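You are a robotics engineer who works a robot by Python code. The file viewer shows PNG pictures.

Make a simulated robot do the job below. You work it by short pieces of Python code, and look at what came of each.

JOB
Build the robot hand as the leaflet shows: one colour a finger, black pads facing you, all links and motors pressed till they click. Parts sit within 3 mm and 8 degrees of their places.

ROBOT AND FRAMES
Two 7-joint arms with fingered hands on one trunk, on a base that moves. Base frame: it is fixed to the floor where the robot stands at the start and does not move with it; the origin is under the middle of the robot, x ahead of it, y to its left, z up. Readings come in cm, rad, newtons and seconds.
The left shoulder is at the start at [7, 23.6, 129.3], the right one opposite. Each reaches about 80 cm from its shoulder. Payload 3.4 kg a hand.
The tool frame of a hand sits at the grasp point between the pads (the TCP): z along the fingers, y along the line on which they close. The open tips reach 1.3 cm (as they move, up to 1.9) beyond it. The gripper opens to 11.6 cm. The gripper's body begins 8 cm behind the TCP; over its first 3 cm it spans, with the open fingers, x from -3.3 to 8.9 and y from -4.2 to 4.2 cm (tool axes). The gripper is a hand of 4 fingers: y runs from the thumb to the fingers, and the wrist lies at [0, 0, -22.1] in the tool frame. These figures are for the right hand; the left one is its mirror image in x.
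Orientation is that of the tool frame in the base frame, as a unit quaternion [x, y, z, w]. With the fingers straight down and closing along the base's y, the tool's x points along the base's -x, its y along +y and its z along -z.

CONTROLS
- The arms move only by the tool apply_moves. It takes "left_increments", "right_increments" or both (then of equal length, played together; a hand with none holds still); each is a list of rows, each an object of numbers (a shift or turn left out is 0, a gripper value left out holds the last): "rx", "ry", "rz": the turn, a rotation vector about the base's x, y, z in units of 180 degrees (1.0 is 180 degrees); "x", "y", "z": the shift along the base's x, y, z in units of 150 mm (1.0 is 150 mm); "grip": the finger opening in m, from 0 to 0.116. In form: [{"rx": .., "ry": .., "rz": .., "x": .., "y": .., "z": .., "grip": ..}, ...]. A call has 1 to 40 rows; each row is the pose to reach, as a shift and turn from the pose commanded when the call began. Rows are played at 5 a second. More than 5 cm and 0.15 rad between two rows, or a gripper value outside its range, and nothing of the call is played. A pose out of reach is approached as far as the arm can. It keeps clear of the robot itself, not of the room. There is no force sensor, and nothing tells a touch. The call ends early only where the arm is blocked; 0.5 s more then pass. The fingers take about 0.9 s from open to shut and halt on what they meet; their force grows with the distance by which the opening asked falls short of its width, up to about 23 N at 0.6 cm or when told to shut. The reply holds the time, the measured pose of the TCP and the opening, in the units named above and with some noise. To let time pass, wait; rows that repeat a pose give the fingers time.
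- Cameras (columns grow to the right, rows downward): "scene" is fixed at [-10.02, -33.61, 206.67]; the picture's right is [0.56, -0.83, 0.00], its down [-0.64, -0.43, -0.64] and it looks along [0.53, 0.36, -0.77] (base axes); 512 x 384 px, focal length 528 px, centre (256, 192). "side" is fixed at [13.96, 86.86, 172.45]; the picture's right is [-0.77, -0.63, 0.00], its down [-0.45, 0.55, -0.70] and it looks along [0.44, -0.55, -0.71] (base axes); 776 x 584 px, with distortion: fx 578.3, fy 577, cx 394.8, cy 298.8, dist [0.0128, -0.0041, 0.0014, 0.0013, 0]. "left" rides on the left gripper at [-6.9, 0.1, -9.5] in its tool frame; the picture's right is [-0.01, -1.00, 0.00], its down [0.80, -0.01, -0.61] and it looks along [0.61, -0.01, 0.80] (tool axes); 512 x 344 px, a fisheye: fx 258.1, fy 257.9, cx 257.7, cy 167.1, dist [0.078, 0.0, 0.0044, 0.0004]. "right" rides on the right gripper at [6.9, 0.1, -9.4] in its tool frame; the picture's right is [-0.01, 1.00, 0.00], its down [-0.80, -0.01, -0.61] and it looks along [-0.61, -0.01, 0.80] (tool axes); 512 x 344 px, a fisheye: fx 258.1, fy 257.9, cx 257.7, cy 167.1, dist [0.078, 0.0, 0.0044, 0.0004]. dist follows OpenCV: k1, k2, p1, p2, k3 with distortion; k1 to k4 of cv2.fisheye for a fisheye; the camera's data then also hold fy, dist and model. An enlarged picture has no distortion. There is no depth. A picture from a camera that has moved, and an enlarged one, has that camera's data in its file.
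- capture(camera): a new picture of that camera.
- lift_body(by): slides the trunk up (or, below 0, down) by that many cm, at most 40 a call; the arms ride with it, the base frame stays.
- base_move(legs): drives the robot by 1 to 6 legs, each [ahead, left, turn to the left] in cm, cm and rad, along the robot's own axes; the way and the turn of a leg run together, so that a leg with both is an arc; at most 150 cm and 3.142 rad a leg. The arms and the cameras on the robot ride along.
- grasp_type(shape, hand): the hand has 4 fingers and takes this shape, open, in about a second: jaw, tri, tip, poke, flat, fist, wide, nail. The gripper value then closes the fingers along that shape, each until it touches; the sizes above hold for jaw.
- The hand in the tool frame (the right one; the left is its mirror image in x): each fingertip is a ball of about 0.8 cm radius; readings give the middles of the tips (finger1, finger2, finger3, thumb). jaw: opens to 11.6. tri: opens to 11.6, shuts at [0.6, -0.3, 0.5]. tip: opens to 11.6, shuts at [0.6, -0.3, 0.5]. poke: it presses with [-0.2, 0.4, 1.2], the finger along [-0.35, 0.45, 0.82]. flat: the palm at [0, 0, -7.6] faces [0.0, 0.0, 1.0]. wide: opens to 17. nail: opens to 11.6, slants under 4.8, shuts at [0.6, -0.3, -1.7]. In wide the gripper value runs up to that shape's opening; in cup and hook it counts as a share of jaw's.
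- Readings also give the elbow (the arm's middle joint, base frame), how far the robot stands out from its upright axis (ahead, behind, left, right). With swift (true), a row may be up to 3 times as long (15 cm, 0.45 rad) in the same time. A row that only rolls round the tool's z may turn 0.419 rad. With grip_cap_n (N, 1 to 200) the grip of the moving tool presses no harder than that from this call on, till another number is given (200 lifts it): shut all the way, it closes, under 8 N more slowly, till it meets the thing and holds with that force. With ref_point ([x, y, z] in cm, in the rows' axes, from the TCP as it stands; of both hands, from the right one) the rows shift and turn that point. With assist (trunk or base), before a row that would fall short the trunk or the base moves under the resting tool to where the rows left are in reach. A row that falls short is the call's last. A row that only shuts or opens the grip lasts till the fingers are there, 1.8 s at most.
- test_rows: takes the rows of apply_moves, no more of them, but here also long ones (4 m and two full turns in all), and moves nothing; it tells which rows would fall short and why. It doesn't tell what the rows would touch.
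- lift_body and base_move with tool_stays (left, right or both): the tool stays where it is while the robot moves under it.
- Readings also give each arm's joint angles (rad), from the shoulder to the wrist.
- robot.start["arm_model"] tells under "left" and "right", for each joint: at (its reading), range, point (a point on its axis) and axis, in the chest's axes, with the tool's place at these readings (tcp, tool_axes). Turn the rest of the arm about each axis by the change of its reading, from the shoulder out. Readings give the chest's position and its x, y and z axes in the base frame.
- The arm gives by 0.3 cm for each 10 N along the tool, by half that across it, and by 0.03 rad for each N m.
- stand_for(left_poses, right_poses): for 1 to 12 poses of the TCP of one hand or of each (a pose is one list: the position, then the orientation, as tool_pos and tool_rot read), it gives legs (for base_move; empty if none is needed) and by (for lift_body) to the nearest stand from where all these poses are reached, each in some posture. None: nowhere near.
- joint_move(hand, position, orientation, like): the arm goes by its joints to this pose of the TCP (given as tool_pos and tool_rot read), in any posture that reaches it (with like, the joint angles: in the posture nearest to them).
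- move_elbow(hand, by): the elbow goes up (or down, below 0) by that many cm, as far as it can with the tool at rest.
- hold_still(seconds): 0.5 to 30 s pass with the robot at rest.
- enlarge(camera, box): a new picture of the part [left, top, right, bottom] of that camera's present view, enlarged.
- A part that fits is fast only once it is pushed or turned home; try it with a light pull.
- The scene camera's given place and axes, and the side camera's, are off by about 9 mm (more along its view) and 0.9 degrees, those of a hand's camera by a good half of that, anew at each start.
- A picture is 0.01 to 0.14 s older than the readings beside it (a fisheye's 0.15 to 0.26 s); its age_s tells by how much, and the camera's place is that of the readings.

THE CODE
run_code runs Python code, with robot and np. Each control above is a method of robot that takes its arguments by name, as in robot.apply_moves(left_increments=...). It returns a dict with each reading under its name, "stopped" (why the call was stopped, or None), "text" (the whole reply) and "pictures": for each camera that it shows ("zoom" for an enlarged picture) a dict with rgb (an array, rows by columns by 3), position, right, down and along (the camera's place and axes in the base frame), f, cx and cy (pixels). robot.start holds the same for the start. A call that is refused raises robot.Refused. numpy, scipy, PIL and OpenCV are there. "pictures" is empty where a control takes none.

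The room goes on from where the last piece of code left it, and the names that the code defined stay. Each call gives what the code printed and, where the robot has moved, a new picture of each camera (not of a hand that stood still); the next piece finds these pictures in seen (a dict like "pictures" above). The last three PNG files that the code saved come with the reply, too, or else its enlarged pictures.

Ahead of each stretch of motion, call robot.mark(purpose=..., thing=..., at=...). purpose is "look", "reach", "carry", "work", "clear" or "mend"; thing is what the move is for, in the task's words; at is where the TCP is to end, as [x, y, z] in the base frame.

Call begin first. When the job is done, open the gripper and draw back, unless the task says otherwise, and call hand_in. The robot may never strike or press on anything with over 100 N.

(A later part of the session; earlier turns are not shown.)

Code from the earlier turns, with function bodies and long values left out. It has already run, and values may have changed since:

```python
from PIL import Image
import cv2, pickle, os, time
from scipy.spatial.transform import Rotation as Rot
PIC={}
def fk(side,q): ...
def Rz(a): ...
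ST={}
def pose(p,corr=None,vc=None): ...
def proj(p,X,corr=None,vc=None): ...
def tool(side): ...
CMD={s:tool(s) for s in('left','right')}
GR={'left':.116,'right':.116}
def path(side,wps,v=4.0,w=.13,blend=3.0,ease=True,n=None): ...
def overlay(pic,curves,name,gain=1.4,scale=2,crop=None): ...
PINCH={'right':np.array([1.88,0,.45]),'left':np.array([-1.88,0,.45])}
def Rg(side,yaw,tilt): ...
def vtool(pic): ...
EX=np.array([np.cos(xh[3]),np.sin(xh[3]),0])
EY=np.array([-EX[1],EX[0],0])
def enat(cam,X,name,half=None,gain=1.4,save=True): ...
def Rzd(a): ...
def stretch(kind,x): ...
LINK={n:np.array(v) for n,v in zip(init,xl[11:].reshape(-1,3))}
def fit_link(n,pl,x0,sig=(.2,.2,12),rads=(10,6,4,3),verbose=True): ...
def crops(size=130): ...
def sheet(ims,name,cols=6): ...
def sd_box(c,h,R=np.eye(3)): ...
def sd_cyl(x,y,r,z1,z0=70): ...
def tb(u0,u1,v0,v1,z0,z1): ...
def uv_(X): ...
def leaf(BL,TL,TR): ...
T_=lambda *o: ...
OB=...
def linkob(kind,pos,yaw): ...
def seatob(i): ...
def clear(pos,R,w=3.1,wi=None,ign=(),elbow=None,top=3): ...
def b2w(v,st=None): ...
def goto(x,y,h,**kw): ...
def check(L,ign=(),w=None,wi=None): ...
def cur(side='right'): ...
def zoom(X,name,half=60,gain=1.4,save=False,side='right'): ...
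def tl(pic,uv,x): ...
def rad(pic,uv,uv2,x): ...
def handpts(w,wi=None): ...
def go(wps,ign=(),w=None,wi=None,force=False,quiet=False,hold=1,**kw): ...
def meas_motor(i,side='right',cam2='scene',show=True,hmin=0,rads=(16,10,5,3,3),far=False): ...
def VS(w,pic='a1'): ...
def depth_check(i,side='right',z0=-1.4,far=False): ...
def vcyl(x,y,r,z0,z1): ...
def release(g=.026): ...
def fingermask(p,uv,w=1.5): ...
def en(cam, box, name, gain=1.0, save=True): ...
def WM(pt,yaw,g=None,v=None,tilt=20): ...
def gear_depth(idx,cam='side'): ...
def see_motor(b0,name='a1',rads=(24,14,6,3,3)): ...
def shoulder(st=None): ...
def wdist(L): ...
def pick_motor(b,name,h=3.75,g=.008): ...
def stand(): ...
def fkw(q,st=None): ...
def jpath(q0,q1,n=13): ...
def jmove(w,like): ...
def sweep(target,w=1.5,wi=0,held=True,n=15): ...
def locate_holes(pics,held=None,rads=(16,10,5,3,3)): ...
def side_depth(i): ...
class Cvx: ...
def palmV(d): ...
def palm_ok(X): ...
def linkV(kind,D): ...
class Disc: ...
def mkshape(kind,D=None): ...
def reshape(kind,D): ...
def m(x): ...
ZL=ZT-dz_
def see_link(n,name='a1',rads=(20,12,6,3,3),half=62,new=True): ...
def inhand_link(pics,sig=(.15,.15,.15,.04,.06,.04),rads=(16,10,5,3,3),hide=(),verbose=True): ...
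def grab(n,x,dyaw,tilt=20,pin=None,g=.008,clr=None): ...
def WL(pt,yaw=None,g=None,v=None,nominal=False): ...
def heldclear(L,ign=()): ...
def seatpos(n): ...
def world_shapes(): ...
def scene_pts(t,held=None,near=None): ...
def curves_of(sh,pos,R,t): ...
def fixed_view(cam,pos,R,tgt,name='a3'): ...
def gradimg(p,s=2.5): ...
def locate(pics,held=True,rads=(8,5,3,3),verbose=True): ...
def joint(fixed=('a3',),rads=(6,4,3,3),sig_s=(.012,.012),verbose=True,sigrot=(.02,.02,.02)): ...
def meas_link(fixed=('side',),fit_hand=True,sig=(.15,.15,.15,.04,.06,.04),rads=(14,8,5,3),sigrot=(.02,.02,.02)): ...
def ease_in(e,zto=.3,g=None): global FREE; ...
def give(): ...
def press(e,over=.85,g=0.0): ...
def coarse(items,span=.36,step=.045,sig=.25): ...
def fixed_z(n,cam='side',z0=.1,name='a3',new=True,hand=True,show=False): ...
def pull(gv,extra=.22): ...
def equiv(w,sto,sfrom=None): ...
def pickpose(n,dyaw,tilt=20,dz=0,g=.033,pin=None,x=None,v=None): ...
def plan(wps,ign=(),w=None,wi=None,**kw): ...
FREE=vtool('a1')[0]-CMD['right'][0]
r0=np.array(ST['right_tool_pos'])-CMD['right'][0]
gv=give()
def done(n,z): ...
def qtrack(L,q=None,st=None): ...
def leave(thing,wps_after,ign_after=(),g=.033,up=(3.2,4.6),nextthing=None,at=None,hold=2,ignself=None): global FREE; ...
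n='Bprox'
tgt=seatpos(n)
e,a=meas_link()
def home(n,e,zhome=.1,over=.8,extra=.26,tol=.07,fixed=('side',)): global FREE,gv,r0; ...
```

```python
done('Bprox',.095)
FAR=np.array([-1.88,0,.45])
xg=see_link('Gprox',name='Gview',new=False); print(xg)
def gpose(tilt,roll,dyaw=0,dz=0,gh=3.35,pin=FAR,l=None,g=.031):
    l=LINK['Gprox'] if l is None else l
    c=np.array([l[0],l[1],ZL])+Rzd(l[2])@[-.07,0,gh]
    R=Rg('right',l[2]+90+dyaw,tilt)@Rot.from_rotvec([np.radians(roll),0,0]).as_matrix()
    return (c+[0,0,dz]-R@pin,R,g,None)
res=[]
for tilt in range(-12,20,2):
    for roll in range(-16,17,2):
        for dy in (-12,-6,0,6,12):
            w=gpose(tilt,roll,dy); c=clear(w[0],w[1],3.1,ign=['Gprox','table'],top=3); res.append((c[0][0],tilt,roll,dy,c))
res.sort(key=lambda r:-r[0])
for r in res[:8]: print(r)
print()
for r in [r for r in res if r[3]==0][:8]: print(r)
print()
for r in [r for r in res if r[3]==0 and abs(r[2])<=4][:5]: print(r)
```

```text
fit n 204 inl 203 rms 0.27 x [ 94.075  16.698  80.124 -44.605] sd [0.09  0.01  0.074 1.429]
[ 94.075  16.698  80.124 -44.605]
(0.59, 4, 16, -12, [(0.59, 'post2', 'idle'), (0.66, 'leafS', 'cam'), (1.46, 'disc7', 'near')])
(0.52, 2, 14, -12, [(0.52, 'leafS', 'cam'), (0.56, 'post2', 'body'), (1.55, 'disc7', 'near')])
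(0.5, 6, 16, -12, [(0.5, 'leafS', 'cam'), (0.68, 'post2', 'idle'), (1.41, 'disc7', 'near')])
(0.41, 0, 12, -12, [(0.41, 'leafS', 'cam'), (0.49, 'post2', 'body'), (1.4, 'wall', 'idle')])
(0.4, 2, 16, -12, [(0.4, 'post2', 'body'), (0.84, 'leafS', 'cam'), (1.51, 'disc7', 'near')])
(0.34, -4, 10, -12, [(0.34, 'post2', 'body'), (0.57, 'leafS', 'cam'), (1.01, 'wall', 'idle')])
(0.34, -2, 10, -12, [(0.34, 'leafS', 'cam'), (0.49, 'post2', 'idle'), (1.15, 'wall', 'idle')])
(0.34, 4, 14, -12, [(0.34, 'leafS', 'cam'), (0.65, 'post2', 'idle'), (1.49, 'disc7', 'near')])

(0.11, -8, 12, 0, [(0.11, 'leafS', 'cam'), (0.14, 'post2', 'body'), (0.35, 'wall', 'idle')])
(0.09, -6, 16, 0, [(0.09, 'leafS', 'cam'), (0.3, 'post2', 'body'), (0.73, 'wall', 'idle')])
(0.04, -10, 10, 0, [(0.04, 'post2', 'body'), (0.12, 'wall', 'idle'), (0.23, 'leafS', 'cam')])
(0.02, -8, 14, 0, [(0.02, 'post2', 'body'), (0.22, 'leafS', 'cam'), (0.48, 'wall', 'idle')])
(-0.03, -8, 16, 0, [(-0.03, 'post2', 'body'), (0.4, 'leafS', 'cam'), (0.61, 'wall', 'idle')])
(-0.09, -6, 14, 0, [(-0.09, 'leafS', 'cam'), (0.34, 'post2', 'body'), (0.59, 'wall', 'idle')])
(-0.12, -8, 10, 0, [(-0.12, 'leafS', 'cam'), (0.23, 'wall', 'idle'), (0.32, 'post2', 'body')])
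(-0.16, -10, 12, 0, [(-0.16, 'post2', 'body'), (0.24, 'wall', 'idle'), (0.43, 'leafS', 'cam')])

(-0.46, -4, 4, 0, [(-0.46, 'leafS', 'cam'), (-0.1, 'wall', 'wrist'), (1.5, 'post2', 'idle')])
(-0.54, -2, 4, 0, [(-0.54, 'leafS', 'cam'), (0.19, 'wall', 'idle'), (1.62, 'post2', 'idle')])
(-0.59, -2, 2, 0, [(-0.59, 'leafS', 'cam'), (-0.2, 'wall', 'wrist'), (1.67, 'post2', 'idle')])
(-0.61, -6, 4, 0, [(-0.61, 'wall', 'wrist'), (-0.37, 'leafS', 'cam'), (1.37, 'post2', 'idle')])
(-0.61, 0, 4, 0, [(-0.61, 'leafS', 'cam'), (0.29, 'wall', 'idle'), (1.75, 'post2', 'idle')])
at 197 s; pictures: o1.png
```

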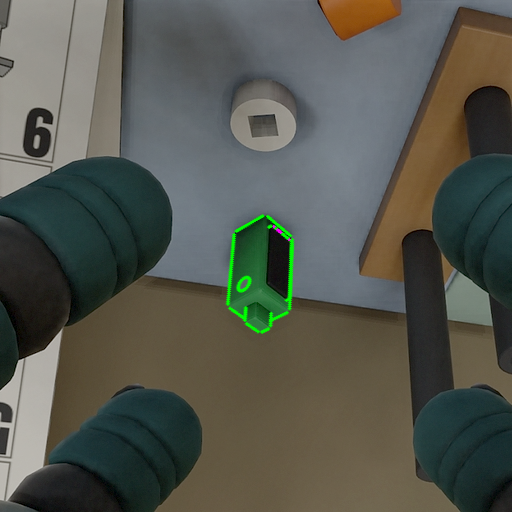

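```python
LINK['Gprox']=np.array([93.85,16.75,-45.2])
for nm,pin in(('near',PINCH['right']),('far',FAR)):
    for dy in (0,-10,-20,-30,-45,-60,-75,-90):
        out=[]
        for tilt in (0,5,10,15,20,25):
            best=max(((lambda w:clear(w[0],w[1],3.1,ign=['Gprox','table'],top=1)[0])(gpose(tilt,roll,dy,pin=pin)),roll) for roll in range(-10,11,2))
            out.append('t%d r%d %.1f %s/%s'%(tilt,best[1],*best[0]))
        print(nm,dy,' | '.join(out))
for k in ('leafS','leafSbase','wall','post2','wood'): 
    f=OB[k]; print(k,[ (c.cell_contents if not callable(c.cell_contents) else 'f') for c in (f.__closure__ or [])])
```

```text
near 0 t0 r10 -1.9 wall/idle | t5 r10 -1.6 wall/idle | t10 r10 -1.3 wall/idle | t15 r10 -1.0 wall/idle | t20 r10 -0.6 wall/idle | t25 r10 -0.6 leafS/wrist
near -10 t0 r10 -1.8 wall/idle | t5 r10 -1.5 wall/idle | t10 r10 -1.1 wall/idle | t15 r10 -0.8 wall/idle | t20 r8 -0.5 post2/idle | t25 r10 -0.6 post2/idle
near -20 t0 r10 -1.6 wall/idle | t5 r10 -1.2 wall/idle | t10 r10 -0.8 wall/idle | t15 r10 -0.4 wall/idle | t20 r10 -0.0 wall/idle | t25 r6 -0.0 post2/idle
near -30 t0 r10 -2.0 wall/wrist | t5 r10 -0.9 wall/box | t10 r10 -0.4 wall/idle | t15 r8 -0.1 wall/idle | t20 r8 0.1 wall/idle | t25 r8 0.2 wall/idle
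near -45 t0 r10 -3.1 wall/wrist | t5 r10 -1.4 wall/box | t10 r10 -0.5 wall/box | t15 r2 0.2 post2/near | t20 r0 0.2 post2/near | t25 r-2 0.3 post2/near
near -60 t0 r-8 -3.0 wall/wrist | t5 r-4 -1.5 wall/box | t10 r-2 -0.6 wall/box | t15 r-2 0.1 wall/idle | t20 r-4 0.3 wall/idle | t25 r-8 0.5 wall/idle
near -75 t0 r-6 -2.5 leafS/wrist | t5 r-4 -1.3 wall/idle | t10 r-4 -0.9 wall/idle | t15 r-8 -0.3 leafS/wrist | t20 r-10 0.0 wall/idle | t25 r-10 0.2 wall/idle
near -90 t0 r-4 -2.1 wall/idle | t5 r-6 -1.7 wall/idle | t10 r-10 -1.1 leafS/wrist | t15 r-10 -0.7 wall/idle | t20 r-10 -0.3 wall/idle | t25 r-10 0.1 wall/idle
far 0 t0 r4 -0.7 leafS/cam | t5 r8 -1.1 leafS/cam | t10 r8 -1.2 leafS/cam | t15 r8 -1.3 leafS/wrist | t20 r10 -1.3 leafS/cam | t25 r10 -1.6 leafS/body
far -10 t0 r10 -0.2 leafS/cam | t5 r10 -0.8 leafS/cam | t10 r6 -1.0 leafS/cam | t15 r6 -1.0 leafS/cam | t20 r6 -0.8 leafS/cam | t25 r8 -1.0 leafS/cam
far -20 t0 r4 0.3 leafS/cam | t5 r8 0.3 post2/idle | t10 r10 0.4 post2/idle | t15 r10 0.3 leafS/cam | t20 r10 0.0 leafS/cam | t25 r10 -0.3 leafS/cam
far -30 t0 r2 0.3 leafS/wrist | t5 r4 0.2 post2/idle | t10 r4 0.2 post2/idle | t15 r4 0.3 post2/idle | t20 r4 0.5 post2/idle | t25 r6 0.5 post2/idle
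far -45 t0 r6 0.5 post2/near | t5 r2 0.6 post2/idle | t10 r0 0.5 post2/idle | t15 r-2 0.5 post2/idle | t20 r-4 0.5 post2/idle | t25 r-4 0.5 post2/idle
far -60 t0 r-2 -0.5 post2/near | t5 r-4 -0.4 leafS/wrist | t10 r-6 -0.1 leafS/wrist | t15 r-8 0.3 post2/near | t20 r-10 0.6 post2/near | t25 r-10 0.7 post2/idle
far -75 t0 r-4 -0.5 post2/near | t5 r-8 -0.6 post2/near | t10 r-10 -0.8 post2/near | t15 r-10 -0.9 post2/near | t20 r-10 -1.0 post2/near | t25 r-10 -1.0 post2/near
far -90 t0 r-2 0.3 wall/wrist | t5 r-8 0.2 post2/near | t10 r-6 -0.7 post1/cam | t15 r-6 -0.9 post1/cam | t20 r-8 -1.2 post2/near | t25 r-10 -1.4 post2/near
leafS [array([[-0.09 , -0.49 ,  0.867],
       [-0.996,  0.045, -0.079],
       [-0.   , -0.871, -0.492]]), array([ 83.151, -10.088,  93.477]), array([21.095, 15.258,  0.3  ])]
leafSbase [array([[ 0.995,  0.097,  0.   ],
       [-0.097,  0.995, -0.   ],
       [-0.   ,  0.   ,  1.   ]]), array([ 85.007, -10.353,  80.3  ]), array([10. , 21.1,  0.3])]
wall [array([[ 0.995,  0.097,  0.   ],
       [-0.097,  0.995, -0.   ],
       [-0.   ,  0.   ,  1.   ]]), array([100.302,  15.185, 100.   ]), array([  1.75, 100.  , 100.  ])]
post2 [0.95, 91.85, 24.0, 70, 93.3]
wood [array([[ 0.995,  0.097,  0.   ],
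       [-0.097,  0.995, -0.   ],
       [-0.   ,  0.   ,  1.   ]]), array([87.9, 24.3, 80.7]), array([7.1 , 2.1 , 0.75])]
at 197 s; pictures: none, as the robot has not moved
```

```python
def spheres(name,X,r,out,gain=1.6,cols=None):
    p=PIC[name]; im=(255*np.clip((p['rgb']/255.)**(1/gain),0,1)).astype(np.uint8).copy(); R,t=pose(p)
    m=np.zeros(im.shape[:2],np.uint8); uv=proj(p,X); d=(X-t)@R[2]
    for a,dd,rr in zip(uv,d,r): cv2.circle(m,(int(a[0]*16),int(a[1]*16)),int(p['f']*rr/dd*16),255,-1,shift=4)
    cs,_=cv2.findContours(m,cv2.RETR_LIST,cv2.CHAIN_APPROX_NONE); cv2.drawContours(im,cs,-1,(255,255,0),1)
    if out: Image.fromarray(im).save(out+'.png')
    return im
p,R=vtool('a1'); X,r,nm=handpts(1.8,0); X=X@R.T+p
enat('side',p+R@[0,0,-11],'h1',half=90,save=False); spheres('h1',X,r,'o1')
enat('scene',p+R@[0,0,-11],'h2',half=60,save=False); spheres('h2',X,r,'o2')
```

```text
at 197 s; pictures: o1.png, o2.png
```

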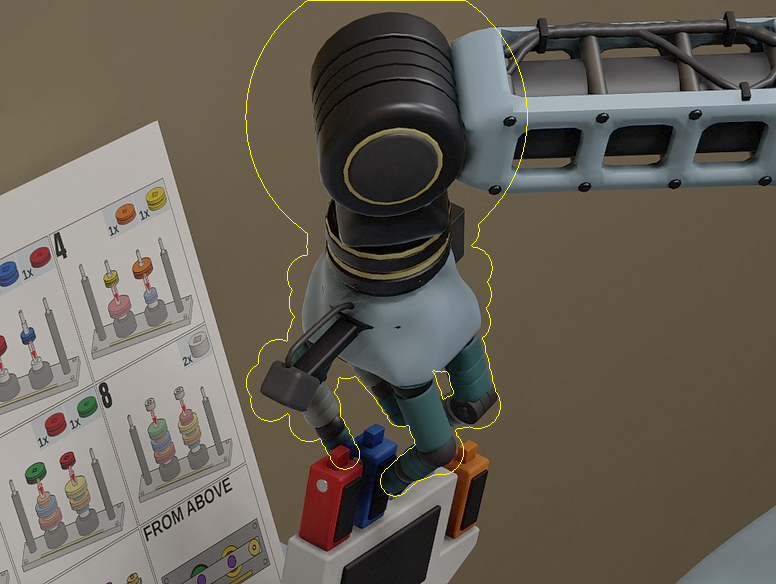

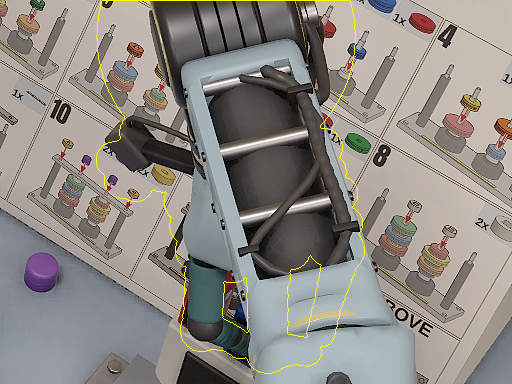

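```python
handpts0=handpts
AL=np.array([-.61,0,.8]); UPc=np.array([.8,0,.61]); CC=np.array([6.9,0,-9.4])
def boxcurves(c,ax,h):
    import itertools
    cs=[]
    for i in range(3):
        j,k=[m for m in range(3) if m!=i]
        for sj,sk in itertools.product((1,-1),(1,-1)):
            b=c+sj*h[j]*ax[j]+sk*h[k]*ax[k]; cs.append(np.array([b-h[i]*ax[i],b+h[i]*ax[i]]))
    return cs
def handcurves(p,R,q7=None,sgn=1):
    cs=boxcurves(CC-.9*AL,np.array([AL,UPc,[0,1,0]]),[.9,1.1,1.1])
    cs=[(c*[sgn,1,1])@R.T+p for c in cs]; return cs
q=np.array(ST['right_joint angles']); st=stand(); B=Rz(st[2]); _,_,pts,axs=fk('right',q); a6=B@axs[5]; wr=p+R@[0,0,-22.1]
def cylcurves(c,a,r,h):
    e1=np.cross(a,[0,0,1]); e1/=np.linalg.norm(e1); e2=np.cross(a,e1); t=np.linspace(0,2*np.pi,40)[:,None]
    return [c+s*h*a+r*(np.cos(t)*e1+np.sin(t)*e2) for s in(1,-1)]
cv=handcurves(p,R)+cylcurves(wr,a6,3.4,4.2)
a=overlay('h1',cv,None,gain=1.8,scale=1); b=overlay('h2',cv,None,gain=1.8,scale=2)
Image.fromarray(a).save('o1.png'); Image.fromarray(b).save('o2.png')
pl,Rl=tool('left'); enat('side',pl+Rl@[-4,0,-9],'h3',half=70,save=False); overlay('h3',handcurves(pl,Rl,sgn=-1),'o3',gain=1.8,scale=1);
```

```text
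at 197 s; pictures: o1.png, o2.png, o3.png
```

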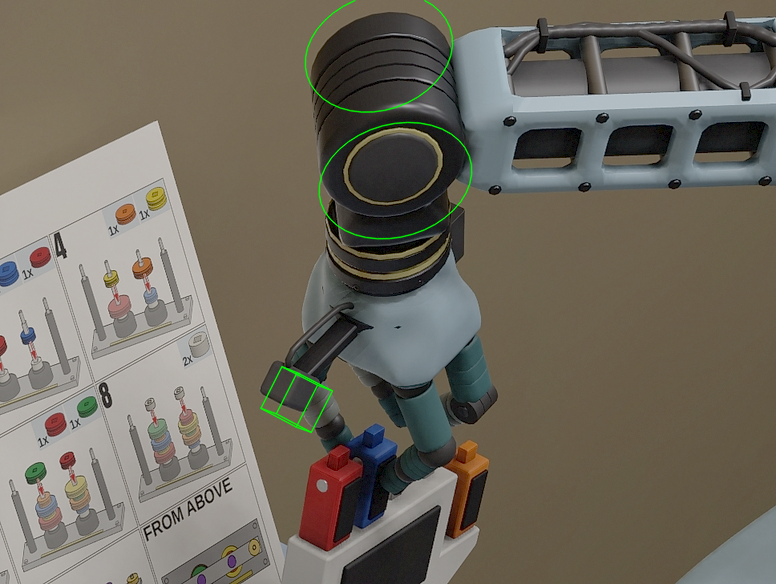

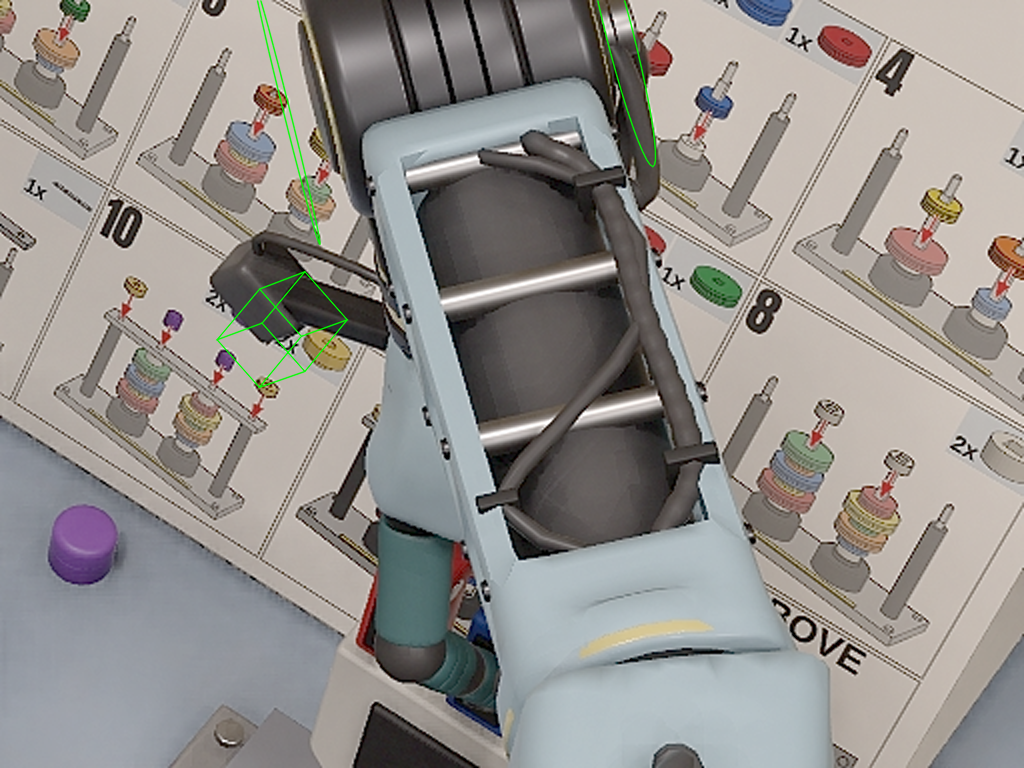

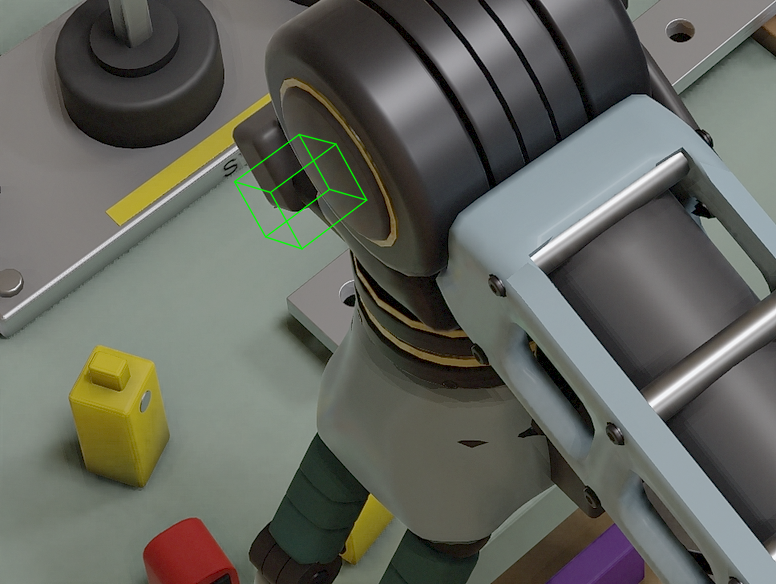

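```python
def handpts(w,wi=None):
    X,r,nm=handpts0(w,wi); keep=[i for i,k in enumerate(nm) if k not in('cam','wrist')]
    X=list(X[keep]); r=list(r[keep]); nm=[nm[i] for i in keep]
    for a in(-.5,.5):
        for b in(-.8,0,.8):
            for c in(-.85,0,.85): X.append(CC-(1.9+a)*AL+b*UPc+[0,c,0]); r.append(.4); nm.append('cam')
    X.append(CC-.5*AL); r.append(.6); nm.append('cam')
    for f in np.linspace(0,1,5): X.append(np.array([3,0,-12.8])*(1-f)+f*np.array([7,0,-11.3])); r.append(1.0); nm.append('cam')
    X.append(np.array([0,0,-22.1])); r.append(5.3); nm.append('wrist')
    return np.array(X),np.array(r),nm
X,r,nm=handpts(1.8,0); X=X@R.T+p
a=spheres('h1',X,r,None); b=spheres('h2',X,r,None); Image.fromarray(np.hstack([a[:,130:642],cv2.resize(b,None,fx=584/384,fy=584/384)[:584]])).save('o1.png')
def obcurves(k):
    c=[q.cell_contents for q in OB[k].__closure__]
    if len(c)==3: 
        Rm,ce,h=c; return boxcurves(ce,Rm.T,h)
    r_,x_,y_,z0,z1=c; t=np.linspace(0,2*np.pi,30); return [np.c_[x_+r_*np.cos(t),y_+r_*np.sin(t),0*t+z] for z in(81.5,86,90,z1)]
def dense(cs,n=30): return [np.linspace(c[0],c[1],n) if len(c)==2 else c for c in cs]
wl=np.array([[*(np.array([100.302,15.185])-1.75*EX[:2]+s*EY[:2]),80.23] for s in np.linspace(-10,15,20)])
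cv=dense(obcurves('leafS'))+obcurves('post2')+obcurves('post1')+dense(obcurves('wood'))+[(wl,(255,0,0))]
cvn=[c[(np.linalg.norm(c-[90,16,88],axis=1)<22)] if not isinstance(c,tuple) else c for c in cv]; cvn=[c for c in cvn if isinstance(c,tuple) or len(c)>1]
overlay('Gview',cvn,'o2',scale=2)
enat('side',np.array([89,16,92.]),'h4',half=90,save=False); enat('scene',np.array([89,16,92.]),'h5',half=60,save=False)
a=overlay('h4',cv,None,scale=1,gain=1.6); b=overlay('h5',cv,None,scale=2,gain=1.6); Image.fromarray(np.hstack([a,cv2.resize(b,(779,584))])).save('o3.png')
```

```text
at 197 s; pictures: o1.png, o2.png, o3.png
```

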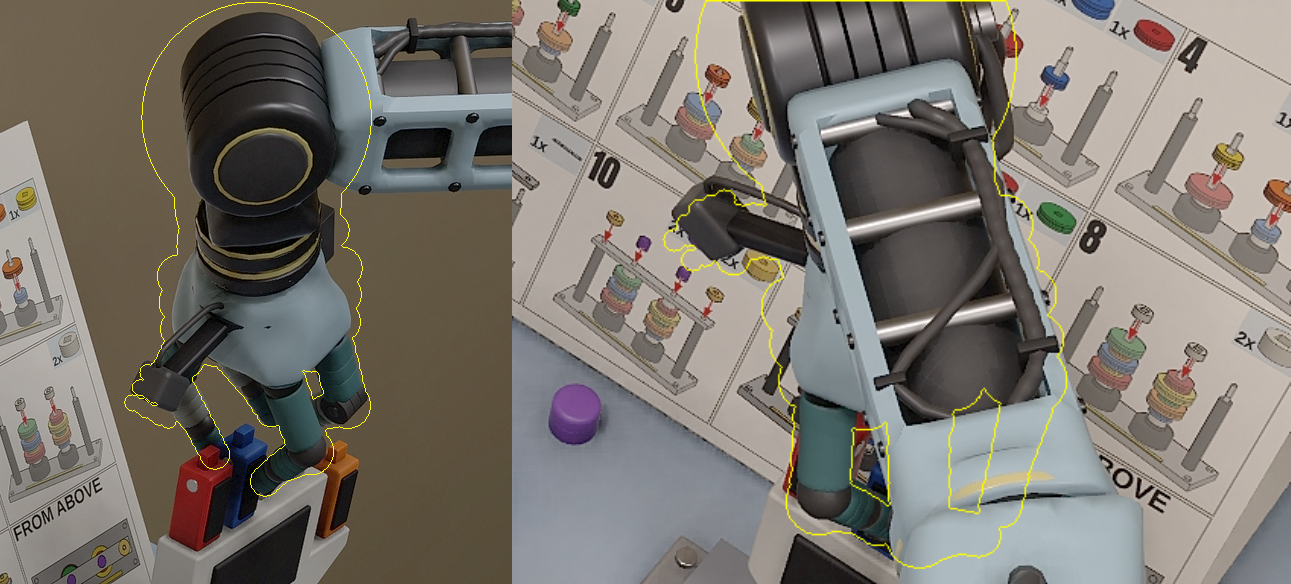

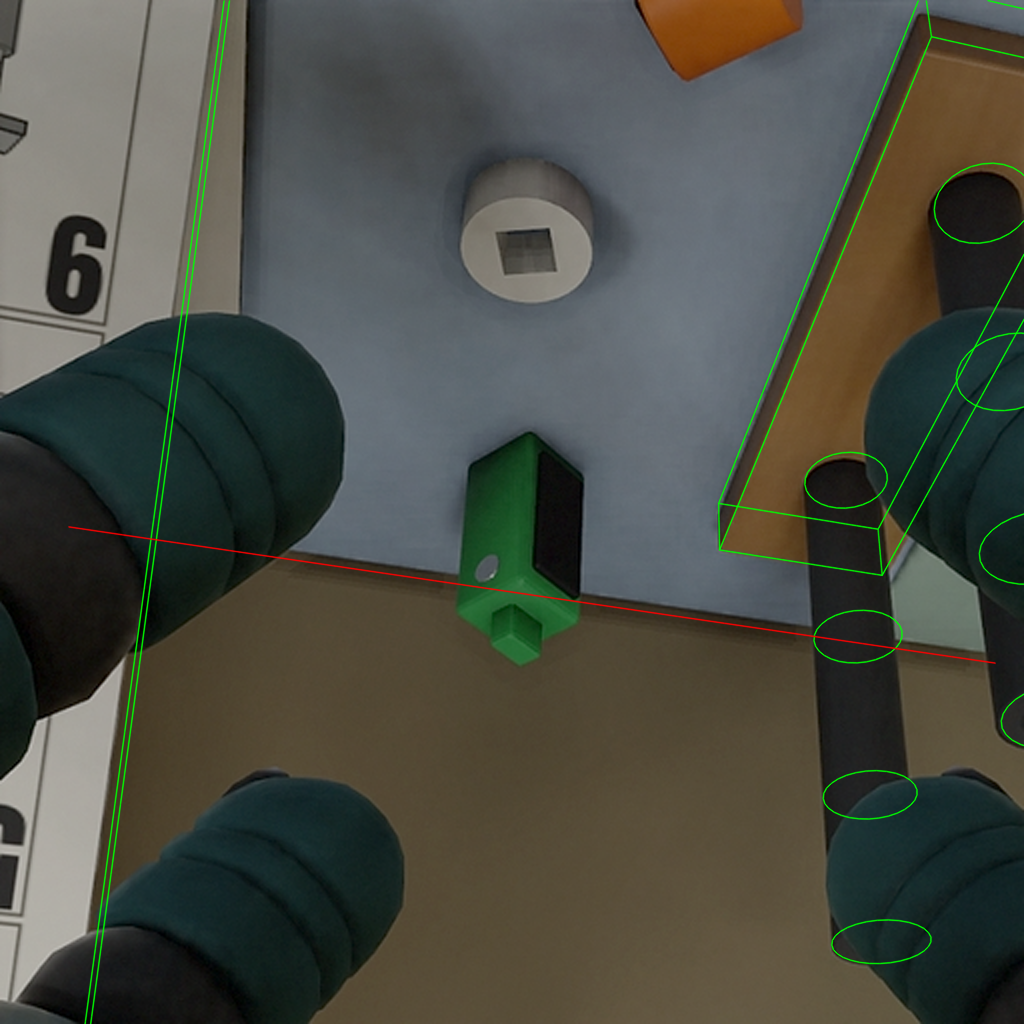

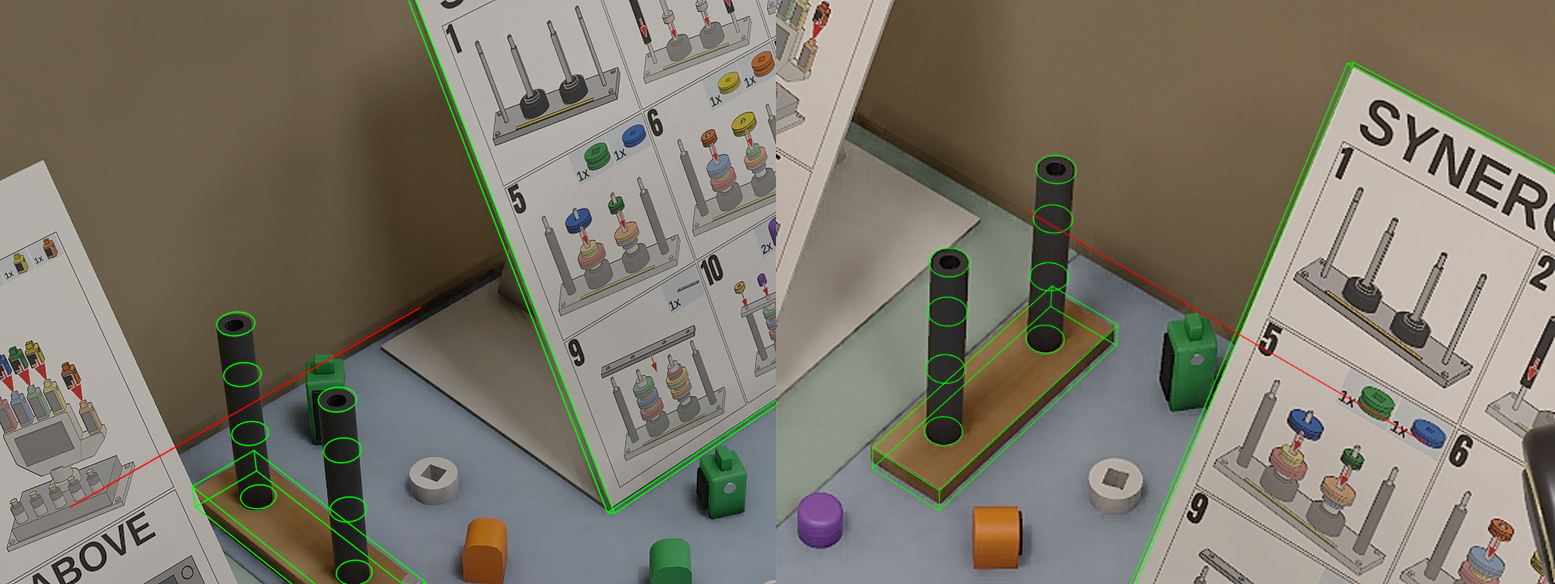

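```python
near_ob=[k for k in OB if k in('leafS','leafSbase','wall','post1','post2','wood','disc7','Otip')]
def cl2(w,op=3.0):
    X,r,nm=handpts(op); X=X@w[1].T+w[0]
    return sorted((round(float((OB[k](X)-r).min()),2),k,nm[int((OB[k](X)-r).argmin())]) for k in near_ob)[:4]
for dy in (0,-5,-10,-15,-20,-25):
    res=[]
    for tilt in range(-8,21,2):
        for roll in range(0,13,1):
            c=cl2(gpose(tilt,roll,dy,gh=3.45)); res.append((c[0][0],tilt,roll,c))
    res.sort(key=lambda r:-r[0]); print(dy,res[0]); print('   small roll',[r for r in res if r[2]<=6][0])
```

```text
0 (0.17, -8, 12, [(0.17, 'leafS', 'cam'), (0.17, 'post2', 'body'), (0.23, 'wall', 'idle'), (2.3, 'disc7', 'near')])
   small roll (-0.2, -8, 5, [(-0.2, 'leafS', 'cam'), (-0.18, 'wall', 'idle'), (1.08, 'post2', 'body'), (2.5, 'disc7', 'near')])
-5 (0.44, -4, 12, [(0.44, 'post2', 'body'), (0.47, 'leafS', 'cam'), (0.67, 'wall', 'idle'), (2.03, 'disc7', 'near')])
   small roll (-0.02, -8, 6, [(-0.02, 'leafS', 'cam'), (0.09, 'wall', 'idle'), (0.86, 'post2', 'idle'), (2.4, 'disc7', 'near')])
-10 (0.67, 0, 12, [(0.67, 'post2', 'body'), (0.76, 'leafS', 'cam'), (1.16, 'wall', 'idle'), (1.83, 'disc7', 'near')])
   small roll (0.42, -6, 6, [(0.42, 'leafS', 'cam'), (0.46, 'wall', 'idle'), (0.6, 'post2', 'idle'), (2.27, 'disc7', 'near')])
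-15 (0.84, 12, 12, [(0.84, 'post2', 'idle'), (0.9, 'leafS', 'cam'), (1.57, 'disc7', 'near'), (2.3, 'wall', 'idle')])
   small roll (0.56, 0, 6, [(0.56, 'post2', 'idle'), (0.61, 'leafS', 'cam'), (1.13, 'wall', 'idle'), (2.01, 'disc7', 'near')])
-20 (0.81, 14, 6, [(0.81, 'leafS', 'cam'), (0.83, 'post2', 'idle'), (1.7, 'disc7', 'near'), (2.43, 'wall', 'idle')])
   small roll (0.81, 14, 6, [(0.81, 'leafS', 'cam'), (0.83, 'post2', 'idle'), (1.7, 'disc7', 'near'), (2.43, 'wall', 'idle')])
-25 (0.71, 14, 2, [(0.71, 'leafS', 'body'), (0.75, 'post2', 'idle'), (1.9, 'disc7', 'near'), (2.61, 'wall', 'idle')])
   small roll (0.71, 14, 2, [(0.71, 'leafS', 'body'), (0.75, 'post2', 'idle'), (1.9, 'disc7', 'near'), (2.61, 'wall', 'idle')])
at 197 s; pictures: none, as the robot has not moved
```

```python
GP=dict(tilt=9,roll=7.5,dyaw=-17,gh=3.45)
for t_,r_ in((6,7),(8,7),(9,7.5),(10,8),(12,8)): print(t_,r_,cl2(gpose(t_,r_,-17,gh=3.45)))
wg=gpose(**GP,g=.030); print(wg[0],wg[1])
for dz in (0,1,2,3,5,7,9,12,15,18,21):
    best=max((cl2((wg[0]+[dx,dy_,dz],wg[1]))[0],dx,dy_) for dx in(0,-.3,-.6) for dy_ in (-.3,0,.3))
    print(dz,cl2((wg[0]+[0,0,dz],wg[1]))[:3],best)
SG=(23,33,.45)
wpre=(wg[0]+[-9,-1.5,19],wg[1],.030,None); we=equiv(wpre,SG); print(we[0],clear(we[0],we[1],3.0))
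sv=CMD['right']; CMD['right']=we[:2]; sweep(SG,3.0,3.0,held=False); CMD['right']=sv
p0,R0c=CMD['right']; GR['right']=.033
L=path('right',[(p0+[0,0,3.2],R0c,.033,2.5),(p0+[0,0,4.6],R0c,.033),we]); check(L,ign=['Bprox']); qt=qtrack(L); print(qt[-1]); GR['right']=0.
sv=CMD['right']; CMD['right']=wpre[:2]
L2=path('right',[(wg[0]+[0,0,11],wg[1],.03),wg]); CMD['right']=sv
qt2=qtrack(L2,q=qt[-1][0],st=(*SG,120.5))
for (a,b,g),t in zip(L2,qt2): print(a,t,clear(a,b,3.0,elbow=t[2],ign=['Gprox'],top=2))
```

```text
6 7 [(0.64, 'post2', 'idle'), (0.76, 'leafS', 'cam'), (1.72, 'wall', 'idle'), (1.78, 'disc7', 'near')]
8 7 [(0.66, 'leafS', 'cam'), (0.73, 'post2', 'idle'), (1.73, 'disc7', 'near'), (1.86, 'wall', 'idle')]
9 7.5 [(0.7, 'leafS', 'cam'), (0.75, 'post2', 'idle'), (1.7, 'disc7', 'near'), (1.96, 'wall', 'idle')]
10 8 [(0.74, 'leafS', 'cam'), (0.77, 'post2', 'idle'), (1.67, 'disc7', 'near'), (2.05, 'wall', 'idle')]
12 8 [(0.66, 'leafS', 'cam'), (0.87, 'post2', 'idle'), (1.64, 'disc7', 'near'), (2.19, 'wall', 'idle')]
[92.069 15.953 83.717] [[-0.874 -0.444  0.198]
 [-0.461  0.887 -0.043]
 [-0.156 -0.129 -0.979]]
0 [(0.7, 'leafS', 'cam'), (0.75, 'post2', 'idle'), (1.7, 'disc7', 'near')] ((1.02, 'post2', 'idle'), -0.6, 0)
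1 [(0.75, 'post2', 'idle'), (1.12, 'leafS', 'cam'), (1.96, 'wall', 'idle')] ((1.02, 'post2', 'idle'), -0.6, 0)
2 [(0.75, 'post2', 'idle'), (1.16, 'leafS', 'body'), (1.96, 'wall', 'idle')] ((0.95, 'leafS', 'body'), -0.6, 0)
3 [(0.75, 'post2', 'idle'), (1.01, 'leafS', 'body'), (1.96, 'wall', 'idle')] ((0.92, 'leafS', 'body'), -0.6, 0)
5 [(0.75, 'post2', 'idle'), (0.97, 'leafS', 'body'), (1.96, 'wall', 'idle')] ((0.87, 'post2', 'idle'), -0.3, 0)
7 [(0.89, 'post2', 'idle'), (0.93, 'leafS', 'body'), (1.96, 'wall', 'idle')] ((0.91, 'post2', 'idle'), -0.6, 0.3)
9 [(0.88, 'leafS', 'body'), (1.96, 'wall', 'idle'), (2.11, 'post2', 'idle')] ((1.18, 'leafS', 'body'), 0, 0.3)
12 [(0.61, 'leafS', 'near'), (1.96, 'wall', 'idle'), (3.89, 'post2', 'idle')] ((0.86, 'leafS', 'near'), 0, 0.3)
15 [(-0.06, 'leafS', 'near'), (1.96, 'wall', 'idle'), (5.79, 'post2', 'idle')] ((0.18, 'leafS', 'near'), 0, 0.3)
18 [(-0.56, 'leafS', 'near'), (1.96, 'wall', 'idle'), (8.27, 'post2', 'idle')] ((-0.24, 'leafS', 'near'), -0.6, 0.3)
21 [(0.56, 'leafS', 'near'), (1.96, 'wall', 'idle'), (10.99, 'post2', 'idle')] ((1.05, 'leafS', 'near'), -0.6, 0.3)
[ 63.289 -29.256 102.717] [(5.04, 'Bprox', 'idle'), (5.15, 't4', 'idle'), (5.62, 'palm', 'near')]
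sweep to [ 83.069  14.453 102.717] (0.43, 'Bprox', 'near') None
rows 15 clearance ((1.52, 'Rprox', 'near'), 0) | every row is in reach
(array([ 1.83,  1.41, -1.74,  1.85,  1.45, -1.55, -1.17]), np.float64(0.01), array([ 30., -33., 122.]))
[ 84.499  14.691 101.446] (array([ 1.81,  1.37, -1.76,  1.79,  1.44, -1.51, -1.18]), np.float64(0.0), array([ 58.,  -6., 122.])) [(2.57, 'leafS', 'idle'), (9.25, 'post1', 'idle')]
[87.359 15.168 98.904] (array([ 1.75,  1.29, -1.79,  1.65,  1.44, -1.42, -1.22]), np.float64(0.0), array([ 60.,  -4., 122.])) [(0.25, 'leafS', 'idle'), (6.57, 'wall', 'idle')]
[90.218 15.645 96.362] (array([ 1.7 ,  1.19, -1.81,  1.49,  1.46, -1.34, -1.27]), np.float64(0.0), array([ 62.,  -2., 121.])) [(-0.61, 'leafS', 'near'), (3.77, 'wall', 'idle')]
[92.001 15.942 93.325] (array([ 1.63,  1.11, -1.83,  1.37,  1.47, -1.26, -1.31]), np.float64(0.0), array([ 63.,  -0., 121.])) [(0.86, 'leafS', 'body'), (2.02, 'wall', 'idle')]
[92.069 15.953 89.5  ] (array([ 1.56,  1.08, -1.85,  1.33,  1.46, -1.16, -1.3 ]), np.float64(0.0), array([ 63.,   1., 119.])) [(0.75, 'post2', 'idle'), (0.94, 'leafS', 'body')]
[92.069 15.953 85.644] (array([ 1.48,  1.04, -1.87,  1.27,  1.46, -1.07, -1.3 ]), np.float64(0.0), array([ 64.,   2., 118.])) [(0.75, 'post2', 'idle'), (1.18, 'leafS', 'body')]
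[92.069 15.953 83.717] (array([ 1.44,  1.02, -1.88,  1.23,  1.47, -1.03, -1.3 ]), np.float64(0.0), array([ 64.,   2., 117.])) [(0.7, 'leafS', 'cam'), (0.75, 'post2', 'idle')]
at 197 s; pictures: scene, side
```

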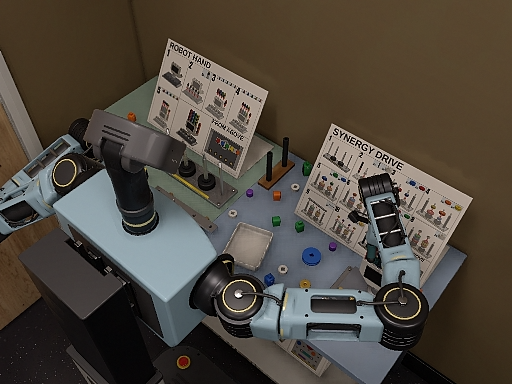

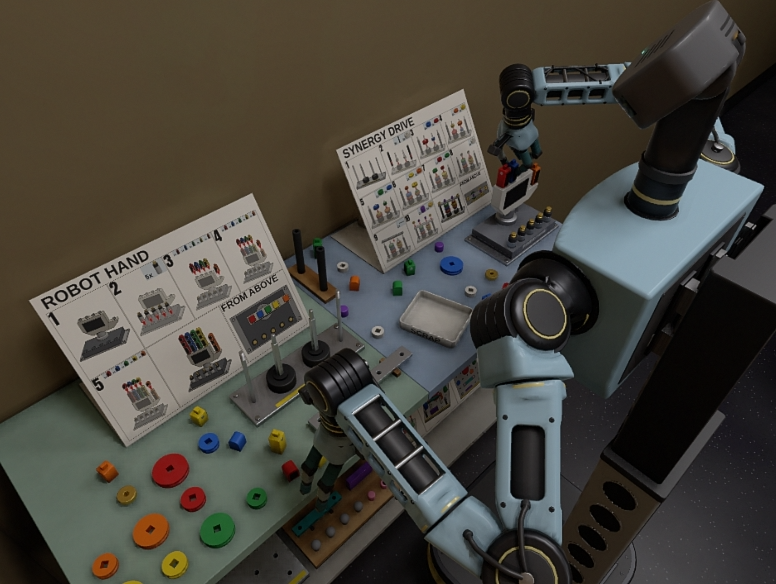

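```python
def densecheck(start,wps,w=3.0,wi=None,ign=('Gprox','table'),held=False,**kw):
    sv=CMD['right']; CMD['right']=start[:2]; L=path('right',wps,**kw); CMD['right']=sv
    PP=[start[0]]+[a for a,b,g in L]; RR=[start[1]]+[b for a,b,g in L]; out=[]
    for i in range(len(L)):
        cs=[clear(PP[i]*(1-f)+PP[i+1]*f,RR[i+1] if f>.5 else RR[i],w,wi,ign=ign,top=1)[0] for f in(.25,.5,.75,1)]
        out.append((PP[i+1].round(1),min(cs),heldclear([L[i]],ign) if held else None))
    return out
Rg_=wg[1]; wpre=(np.array([82.5,17.5,104.6]),Rg_,.030,None)
GW=[(np.array([88.5,18.8,99.]),Rg_,.03,3),(np.array([91.6,17.6,95.2]),Rg_,.03,2),(wg[0]+[0,.15,8.2],Rg_,.03,2)]
for o in densecheck(wpre,GW): print(o)
we=equiv(wpre,SG); print(we[0],clear(we[0],we[1],3.0))
sv=CMD['right']; CMD['right']=we[:2]; sweep(SG,3.0,3.0,held=False,n=40); CMD['right']=sv
```

```text
(array([ 83.5,  17.7, 103.7]), (5.8, 'leafS', 'idle'), None)
(array([ 85.4,  18.1, 101.9]), (4.26, 'leafS', 'idle'), None)
(array([ 87.3,  18.5, 100.1]), (3.17, 'leafS', 'near'), None)
(array([88.9, 18.6, 98.5]), (2.04, 'leafS', 'near'), None)
(array([90. , 18.2, 97.1]), (1.5, 'leafS', 'near'), None)
(array([91.1, 17.8, 95.8]), (1.42, 'leafS', 'near'), None)
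(array([91.7, 17.2, 94.3]), (1.68, 'leafS', 'near'), None)
(array([92. , 16.5, 92.7]), (1.38, 'leafS', 'body'), None)
(array([92.1, 16.1, 91.9]), (1.05, 'leafS', 'body'), None)
[ 64.411 -26.367 104.6  ] [(4.1, 'Bprox', 'near'), (6.44, 'Rprox', 'near'), (6.74, 't3', 'near')]
sweep to [ 82.5  17.5 104.6] (1.9, 'Bprox', 'near') None
at 197 s; pictures: none, as the robot has not moved
```

```python
we=(we[0]+[0,0,.3],we[1],.030,None)
leave('blue base link',[we],[],g=.033,up=(3.2,4.6),nextthing='green base link',at=wg[0],hold=0)
fixed_z('Bprox',hand=False)
assert sweep(SG,3.0,3.0,held=False,n=40)
goto(*SG)
go(GW[:2],ign=['Gprox'],hold=2)
xg=see_link('Gprox',half=40); print(xg)
```

```text
rows 15 clearance ((1.52, 'Rprox', 'near'), 0) | every row is in reach
own [0.42, 1.7, 2.18, 2.01, 1.87, 1.77]
arm (1.52, 'Rprox', 'near') q end [ 1.85  1.34 -1.71  1.86  1.48 -1.61 -1.09] max ik err 0.01
>> ["right joints allow a turn about the tool's z of: [2.269, -3.665]"]
>> ["right joints allow a turn about the tool's z of: [4.014, -1.92]"]
right pos [ 64.41 -26.25 105.01] err [-0.    0.12  0.11] roterr deg [0.22 0.22 0.1 ] w 3.0 
   tips [[1.89, 2.28, 0.49], [-1.9, 2.44, 0.52], [-1.91, -2.29, 0.45], [1.92, -2.43, 0.5]] 
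   q [1.871, 1.337, -1.714, 1.866, 1.494, -1.614, -1.082] elbow [32.44, -33.05, 122.38]
t 201.8 base [22.02, 18.16, -0.105] chest [22.19, 17.71, 120.45] stopped None
   side z of Bprox: 0.094 +-0.020 (u -0.028, n 99)
sweep to [ 82.492  17.495 104.9  ] (2.2, 'Bprox', 'near') None
base [23.01, 32.8, 0.449] t 203.9 None right [82.42, 17.28, 105.0]
rows 9 clearance ((1.52, 'leafS', 'near'), 4) | every row is in reach
>> ["right joints allow a turn about the tool's z of: [4.189, -1.745]"]
right pos [91.61 17.94 95.27] err [0.01 0.34 0.07] roterr deg [-0.19  0.03 -0.02] w 3.0 
   tips [[1.89, 2.28, 0.49], [-1.9, 2.44, 0.52], [-1.91, -2.29, 0.45], [1.92, -2.43, 0.5]] 
   q [1.632, 1.093, -1.763, 1.405, 1.447, -1.326, -1.258] elbow [63.11, 0.12, 120.6]
t 206.6 base [23.01, 32.8, 0.448] chest [23.27, 32.72, 120.4] stopped None
fit n 190 inl 184 rms 0.65 x [ 93.865  16.987  80.144 -44.944] sd [0.018 0.004 0.037 0.418]
[ 93.865  16.987  80.144 -44.944]
at 207 s; pictures: scene, right, left, side, o1.png
```

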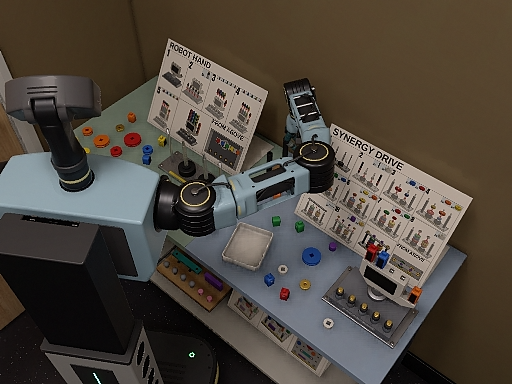

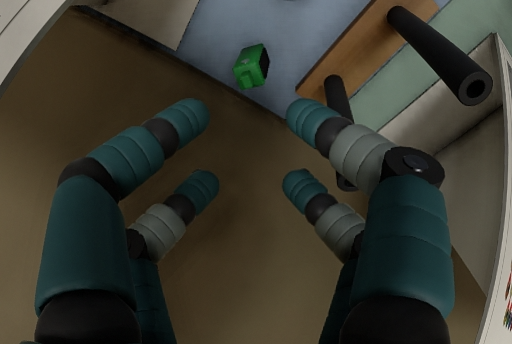

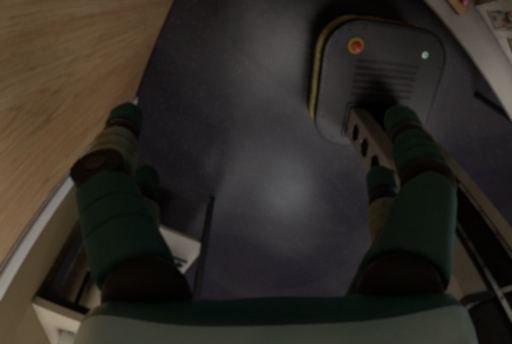

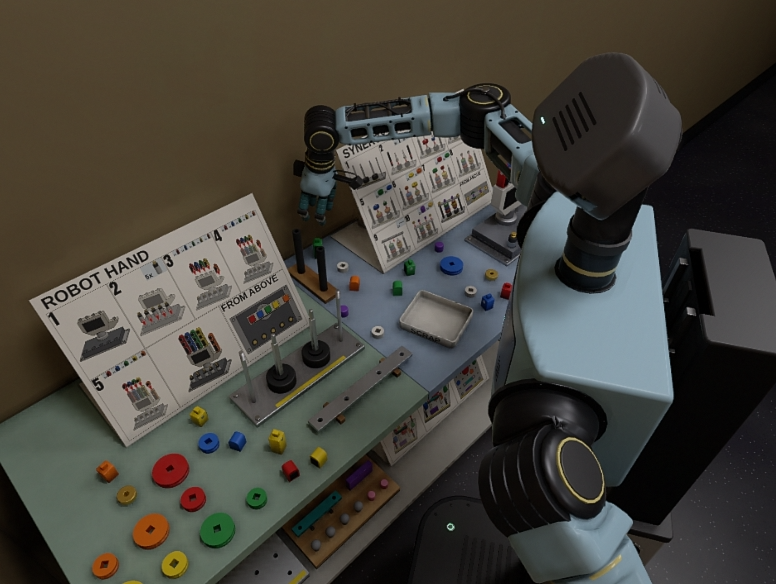

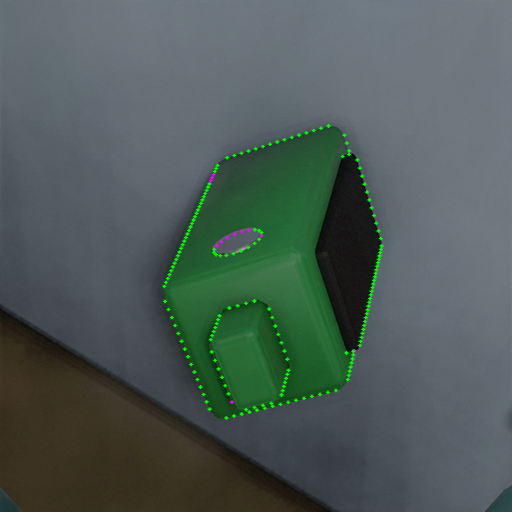

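```python
en('right',[270,0,500,230],'h6',save=False); en('right',[0,0,230,230],'h7',save=False)
cvn=[c[(np.linalg.norm(c-[90,16,88],axis=1)<22)] if not isinstance(c,tuple) else c for c in cv]; cvn=[c for c in cvn if isinstance(c,tuple) or len(c)>1]
def front(pic,cs):
    R,t=pose(PIC[pic]); o=[]
    for c in cs:
        col=None
        if isinstance(c,tuple): c,col=c
        c=c[(c-t)@R[2]>1.5]
        if len(c)>1: o.append(c if col is None else (c,col))
    return o
cvd=dense(obcurves('leafS'),200)+obcurves('post2')+obcurves('post1')+dense(obcurves('wood'))+[(wl,(255,0,0))]
a=overlay('h6',front('h6',cvd),None,scale=1,gain=1.6); b=overlay('h7',front('h7',cvd),None,scale=1,gain=1.6); sheet([b,a],'o1',cols=2)
p,R=vtool('a1'); X,r,nm=handpts(3.0); X=X@R.T+p
enat('side',p+R@[0,0,-7],'h1',half=70,save=False); spheres('h1',X,r,'o2'); print(p,CMD['right'][0])
```

```text
[91.708 17.882 95.3  ] [91.6 17.6 95.2]
at 207 s; pictures: o1.png, o2.png
```

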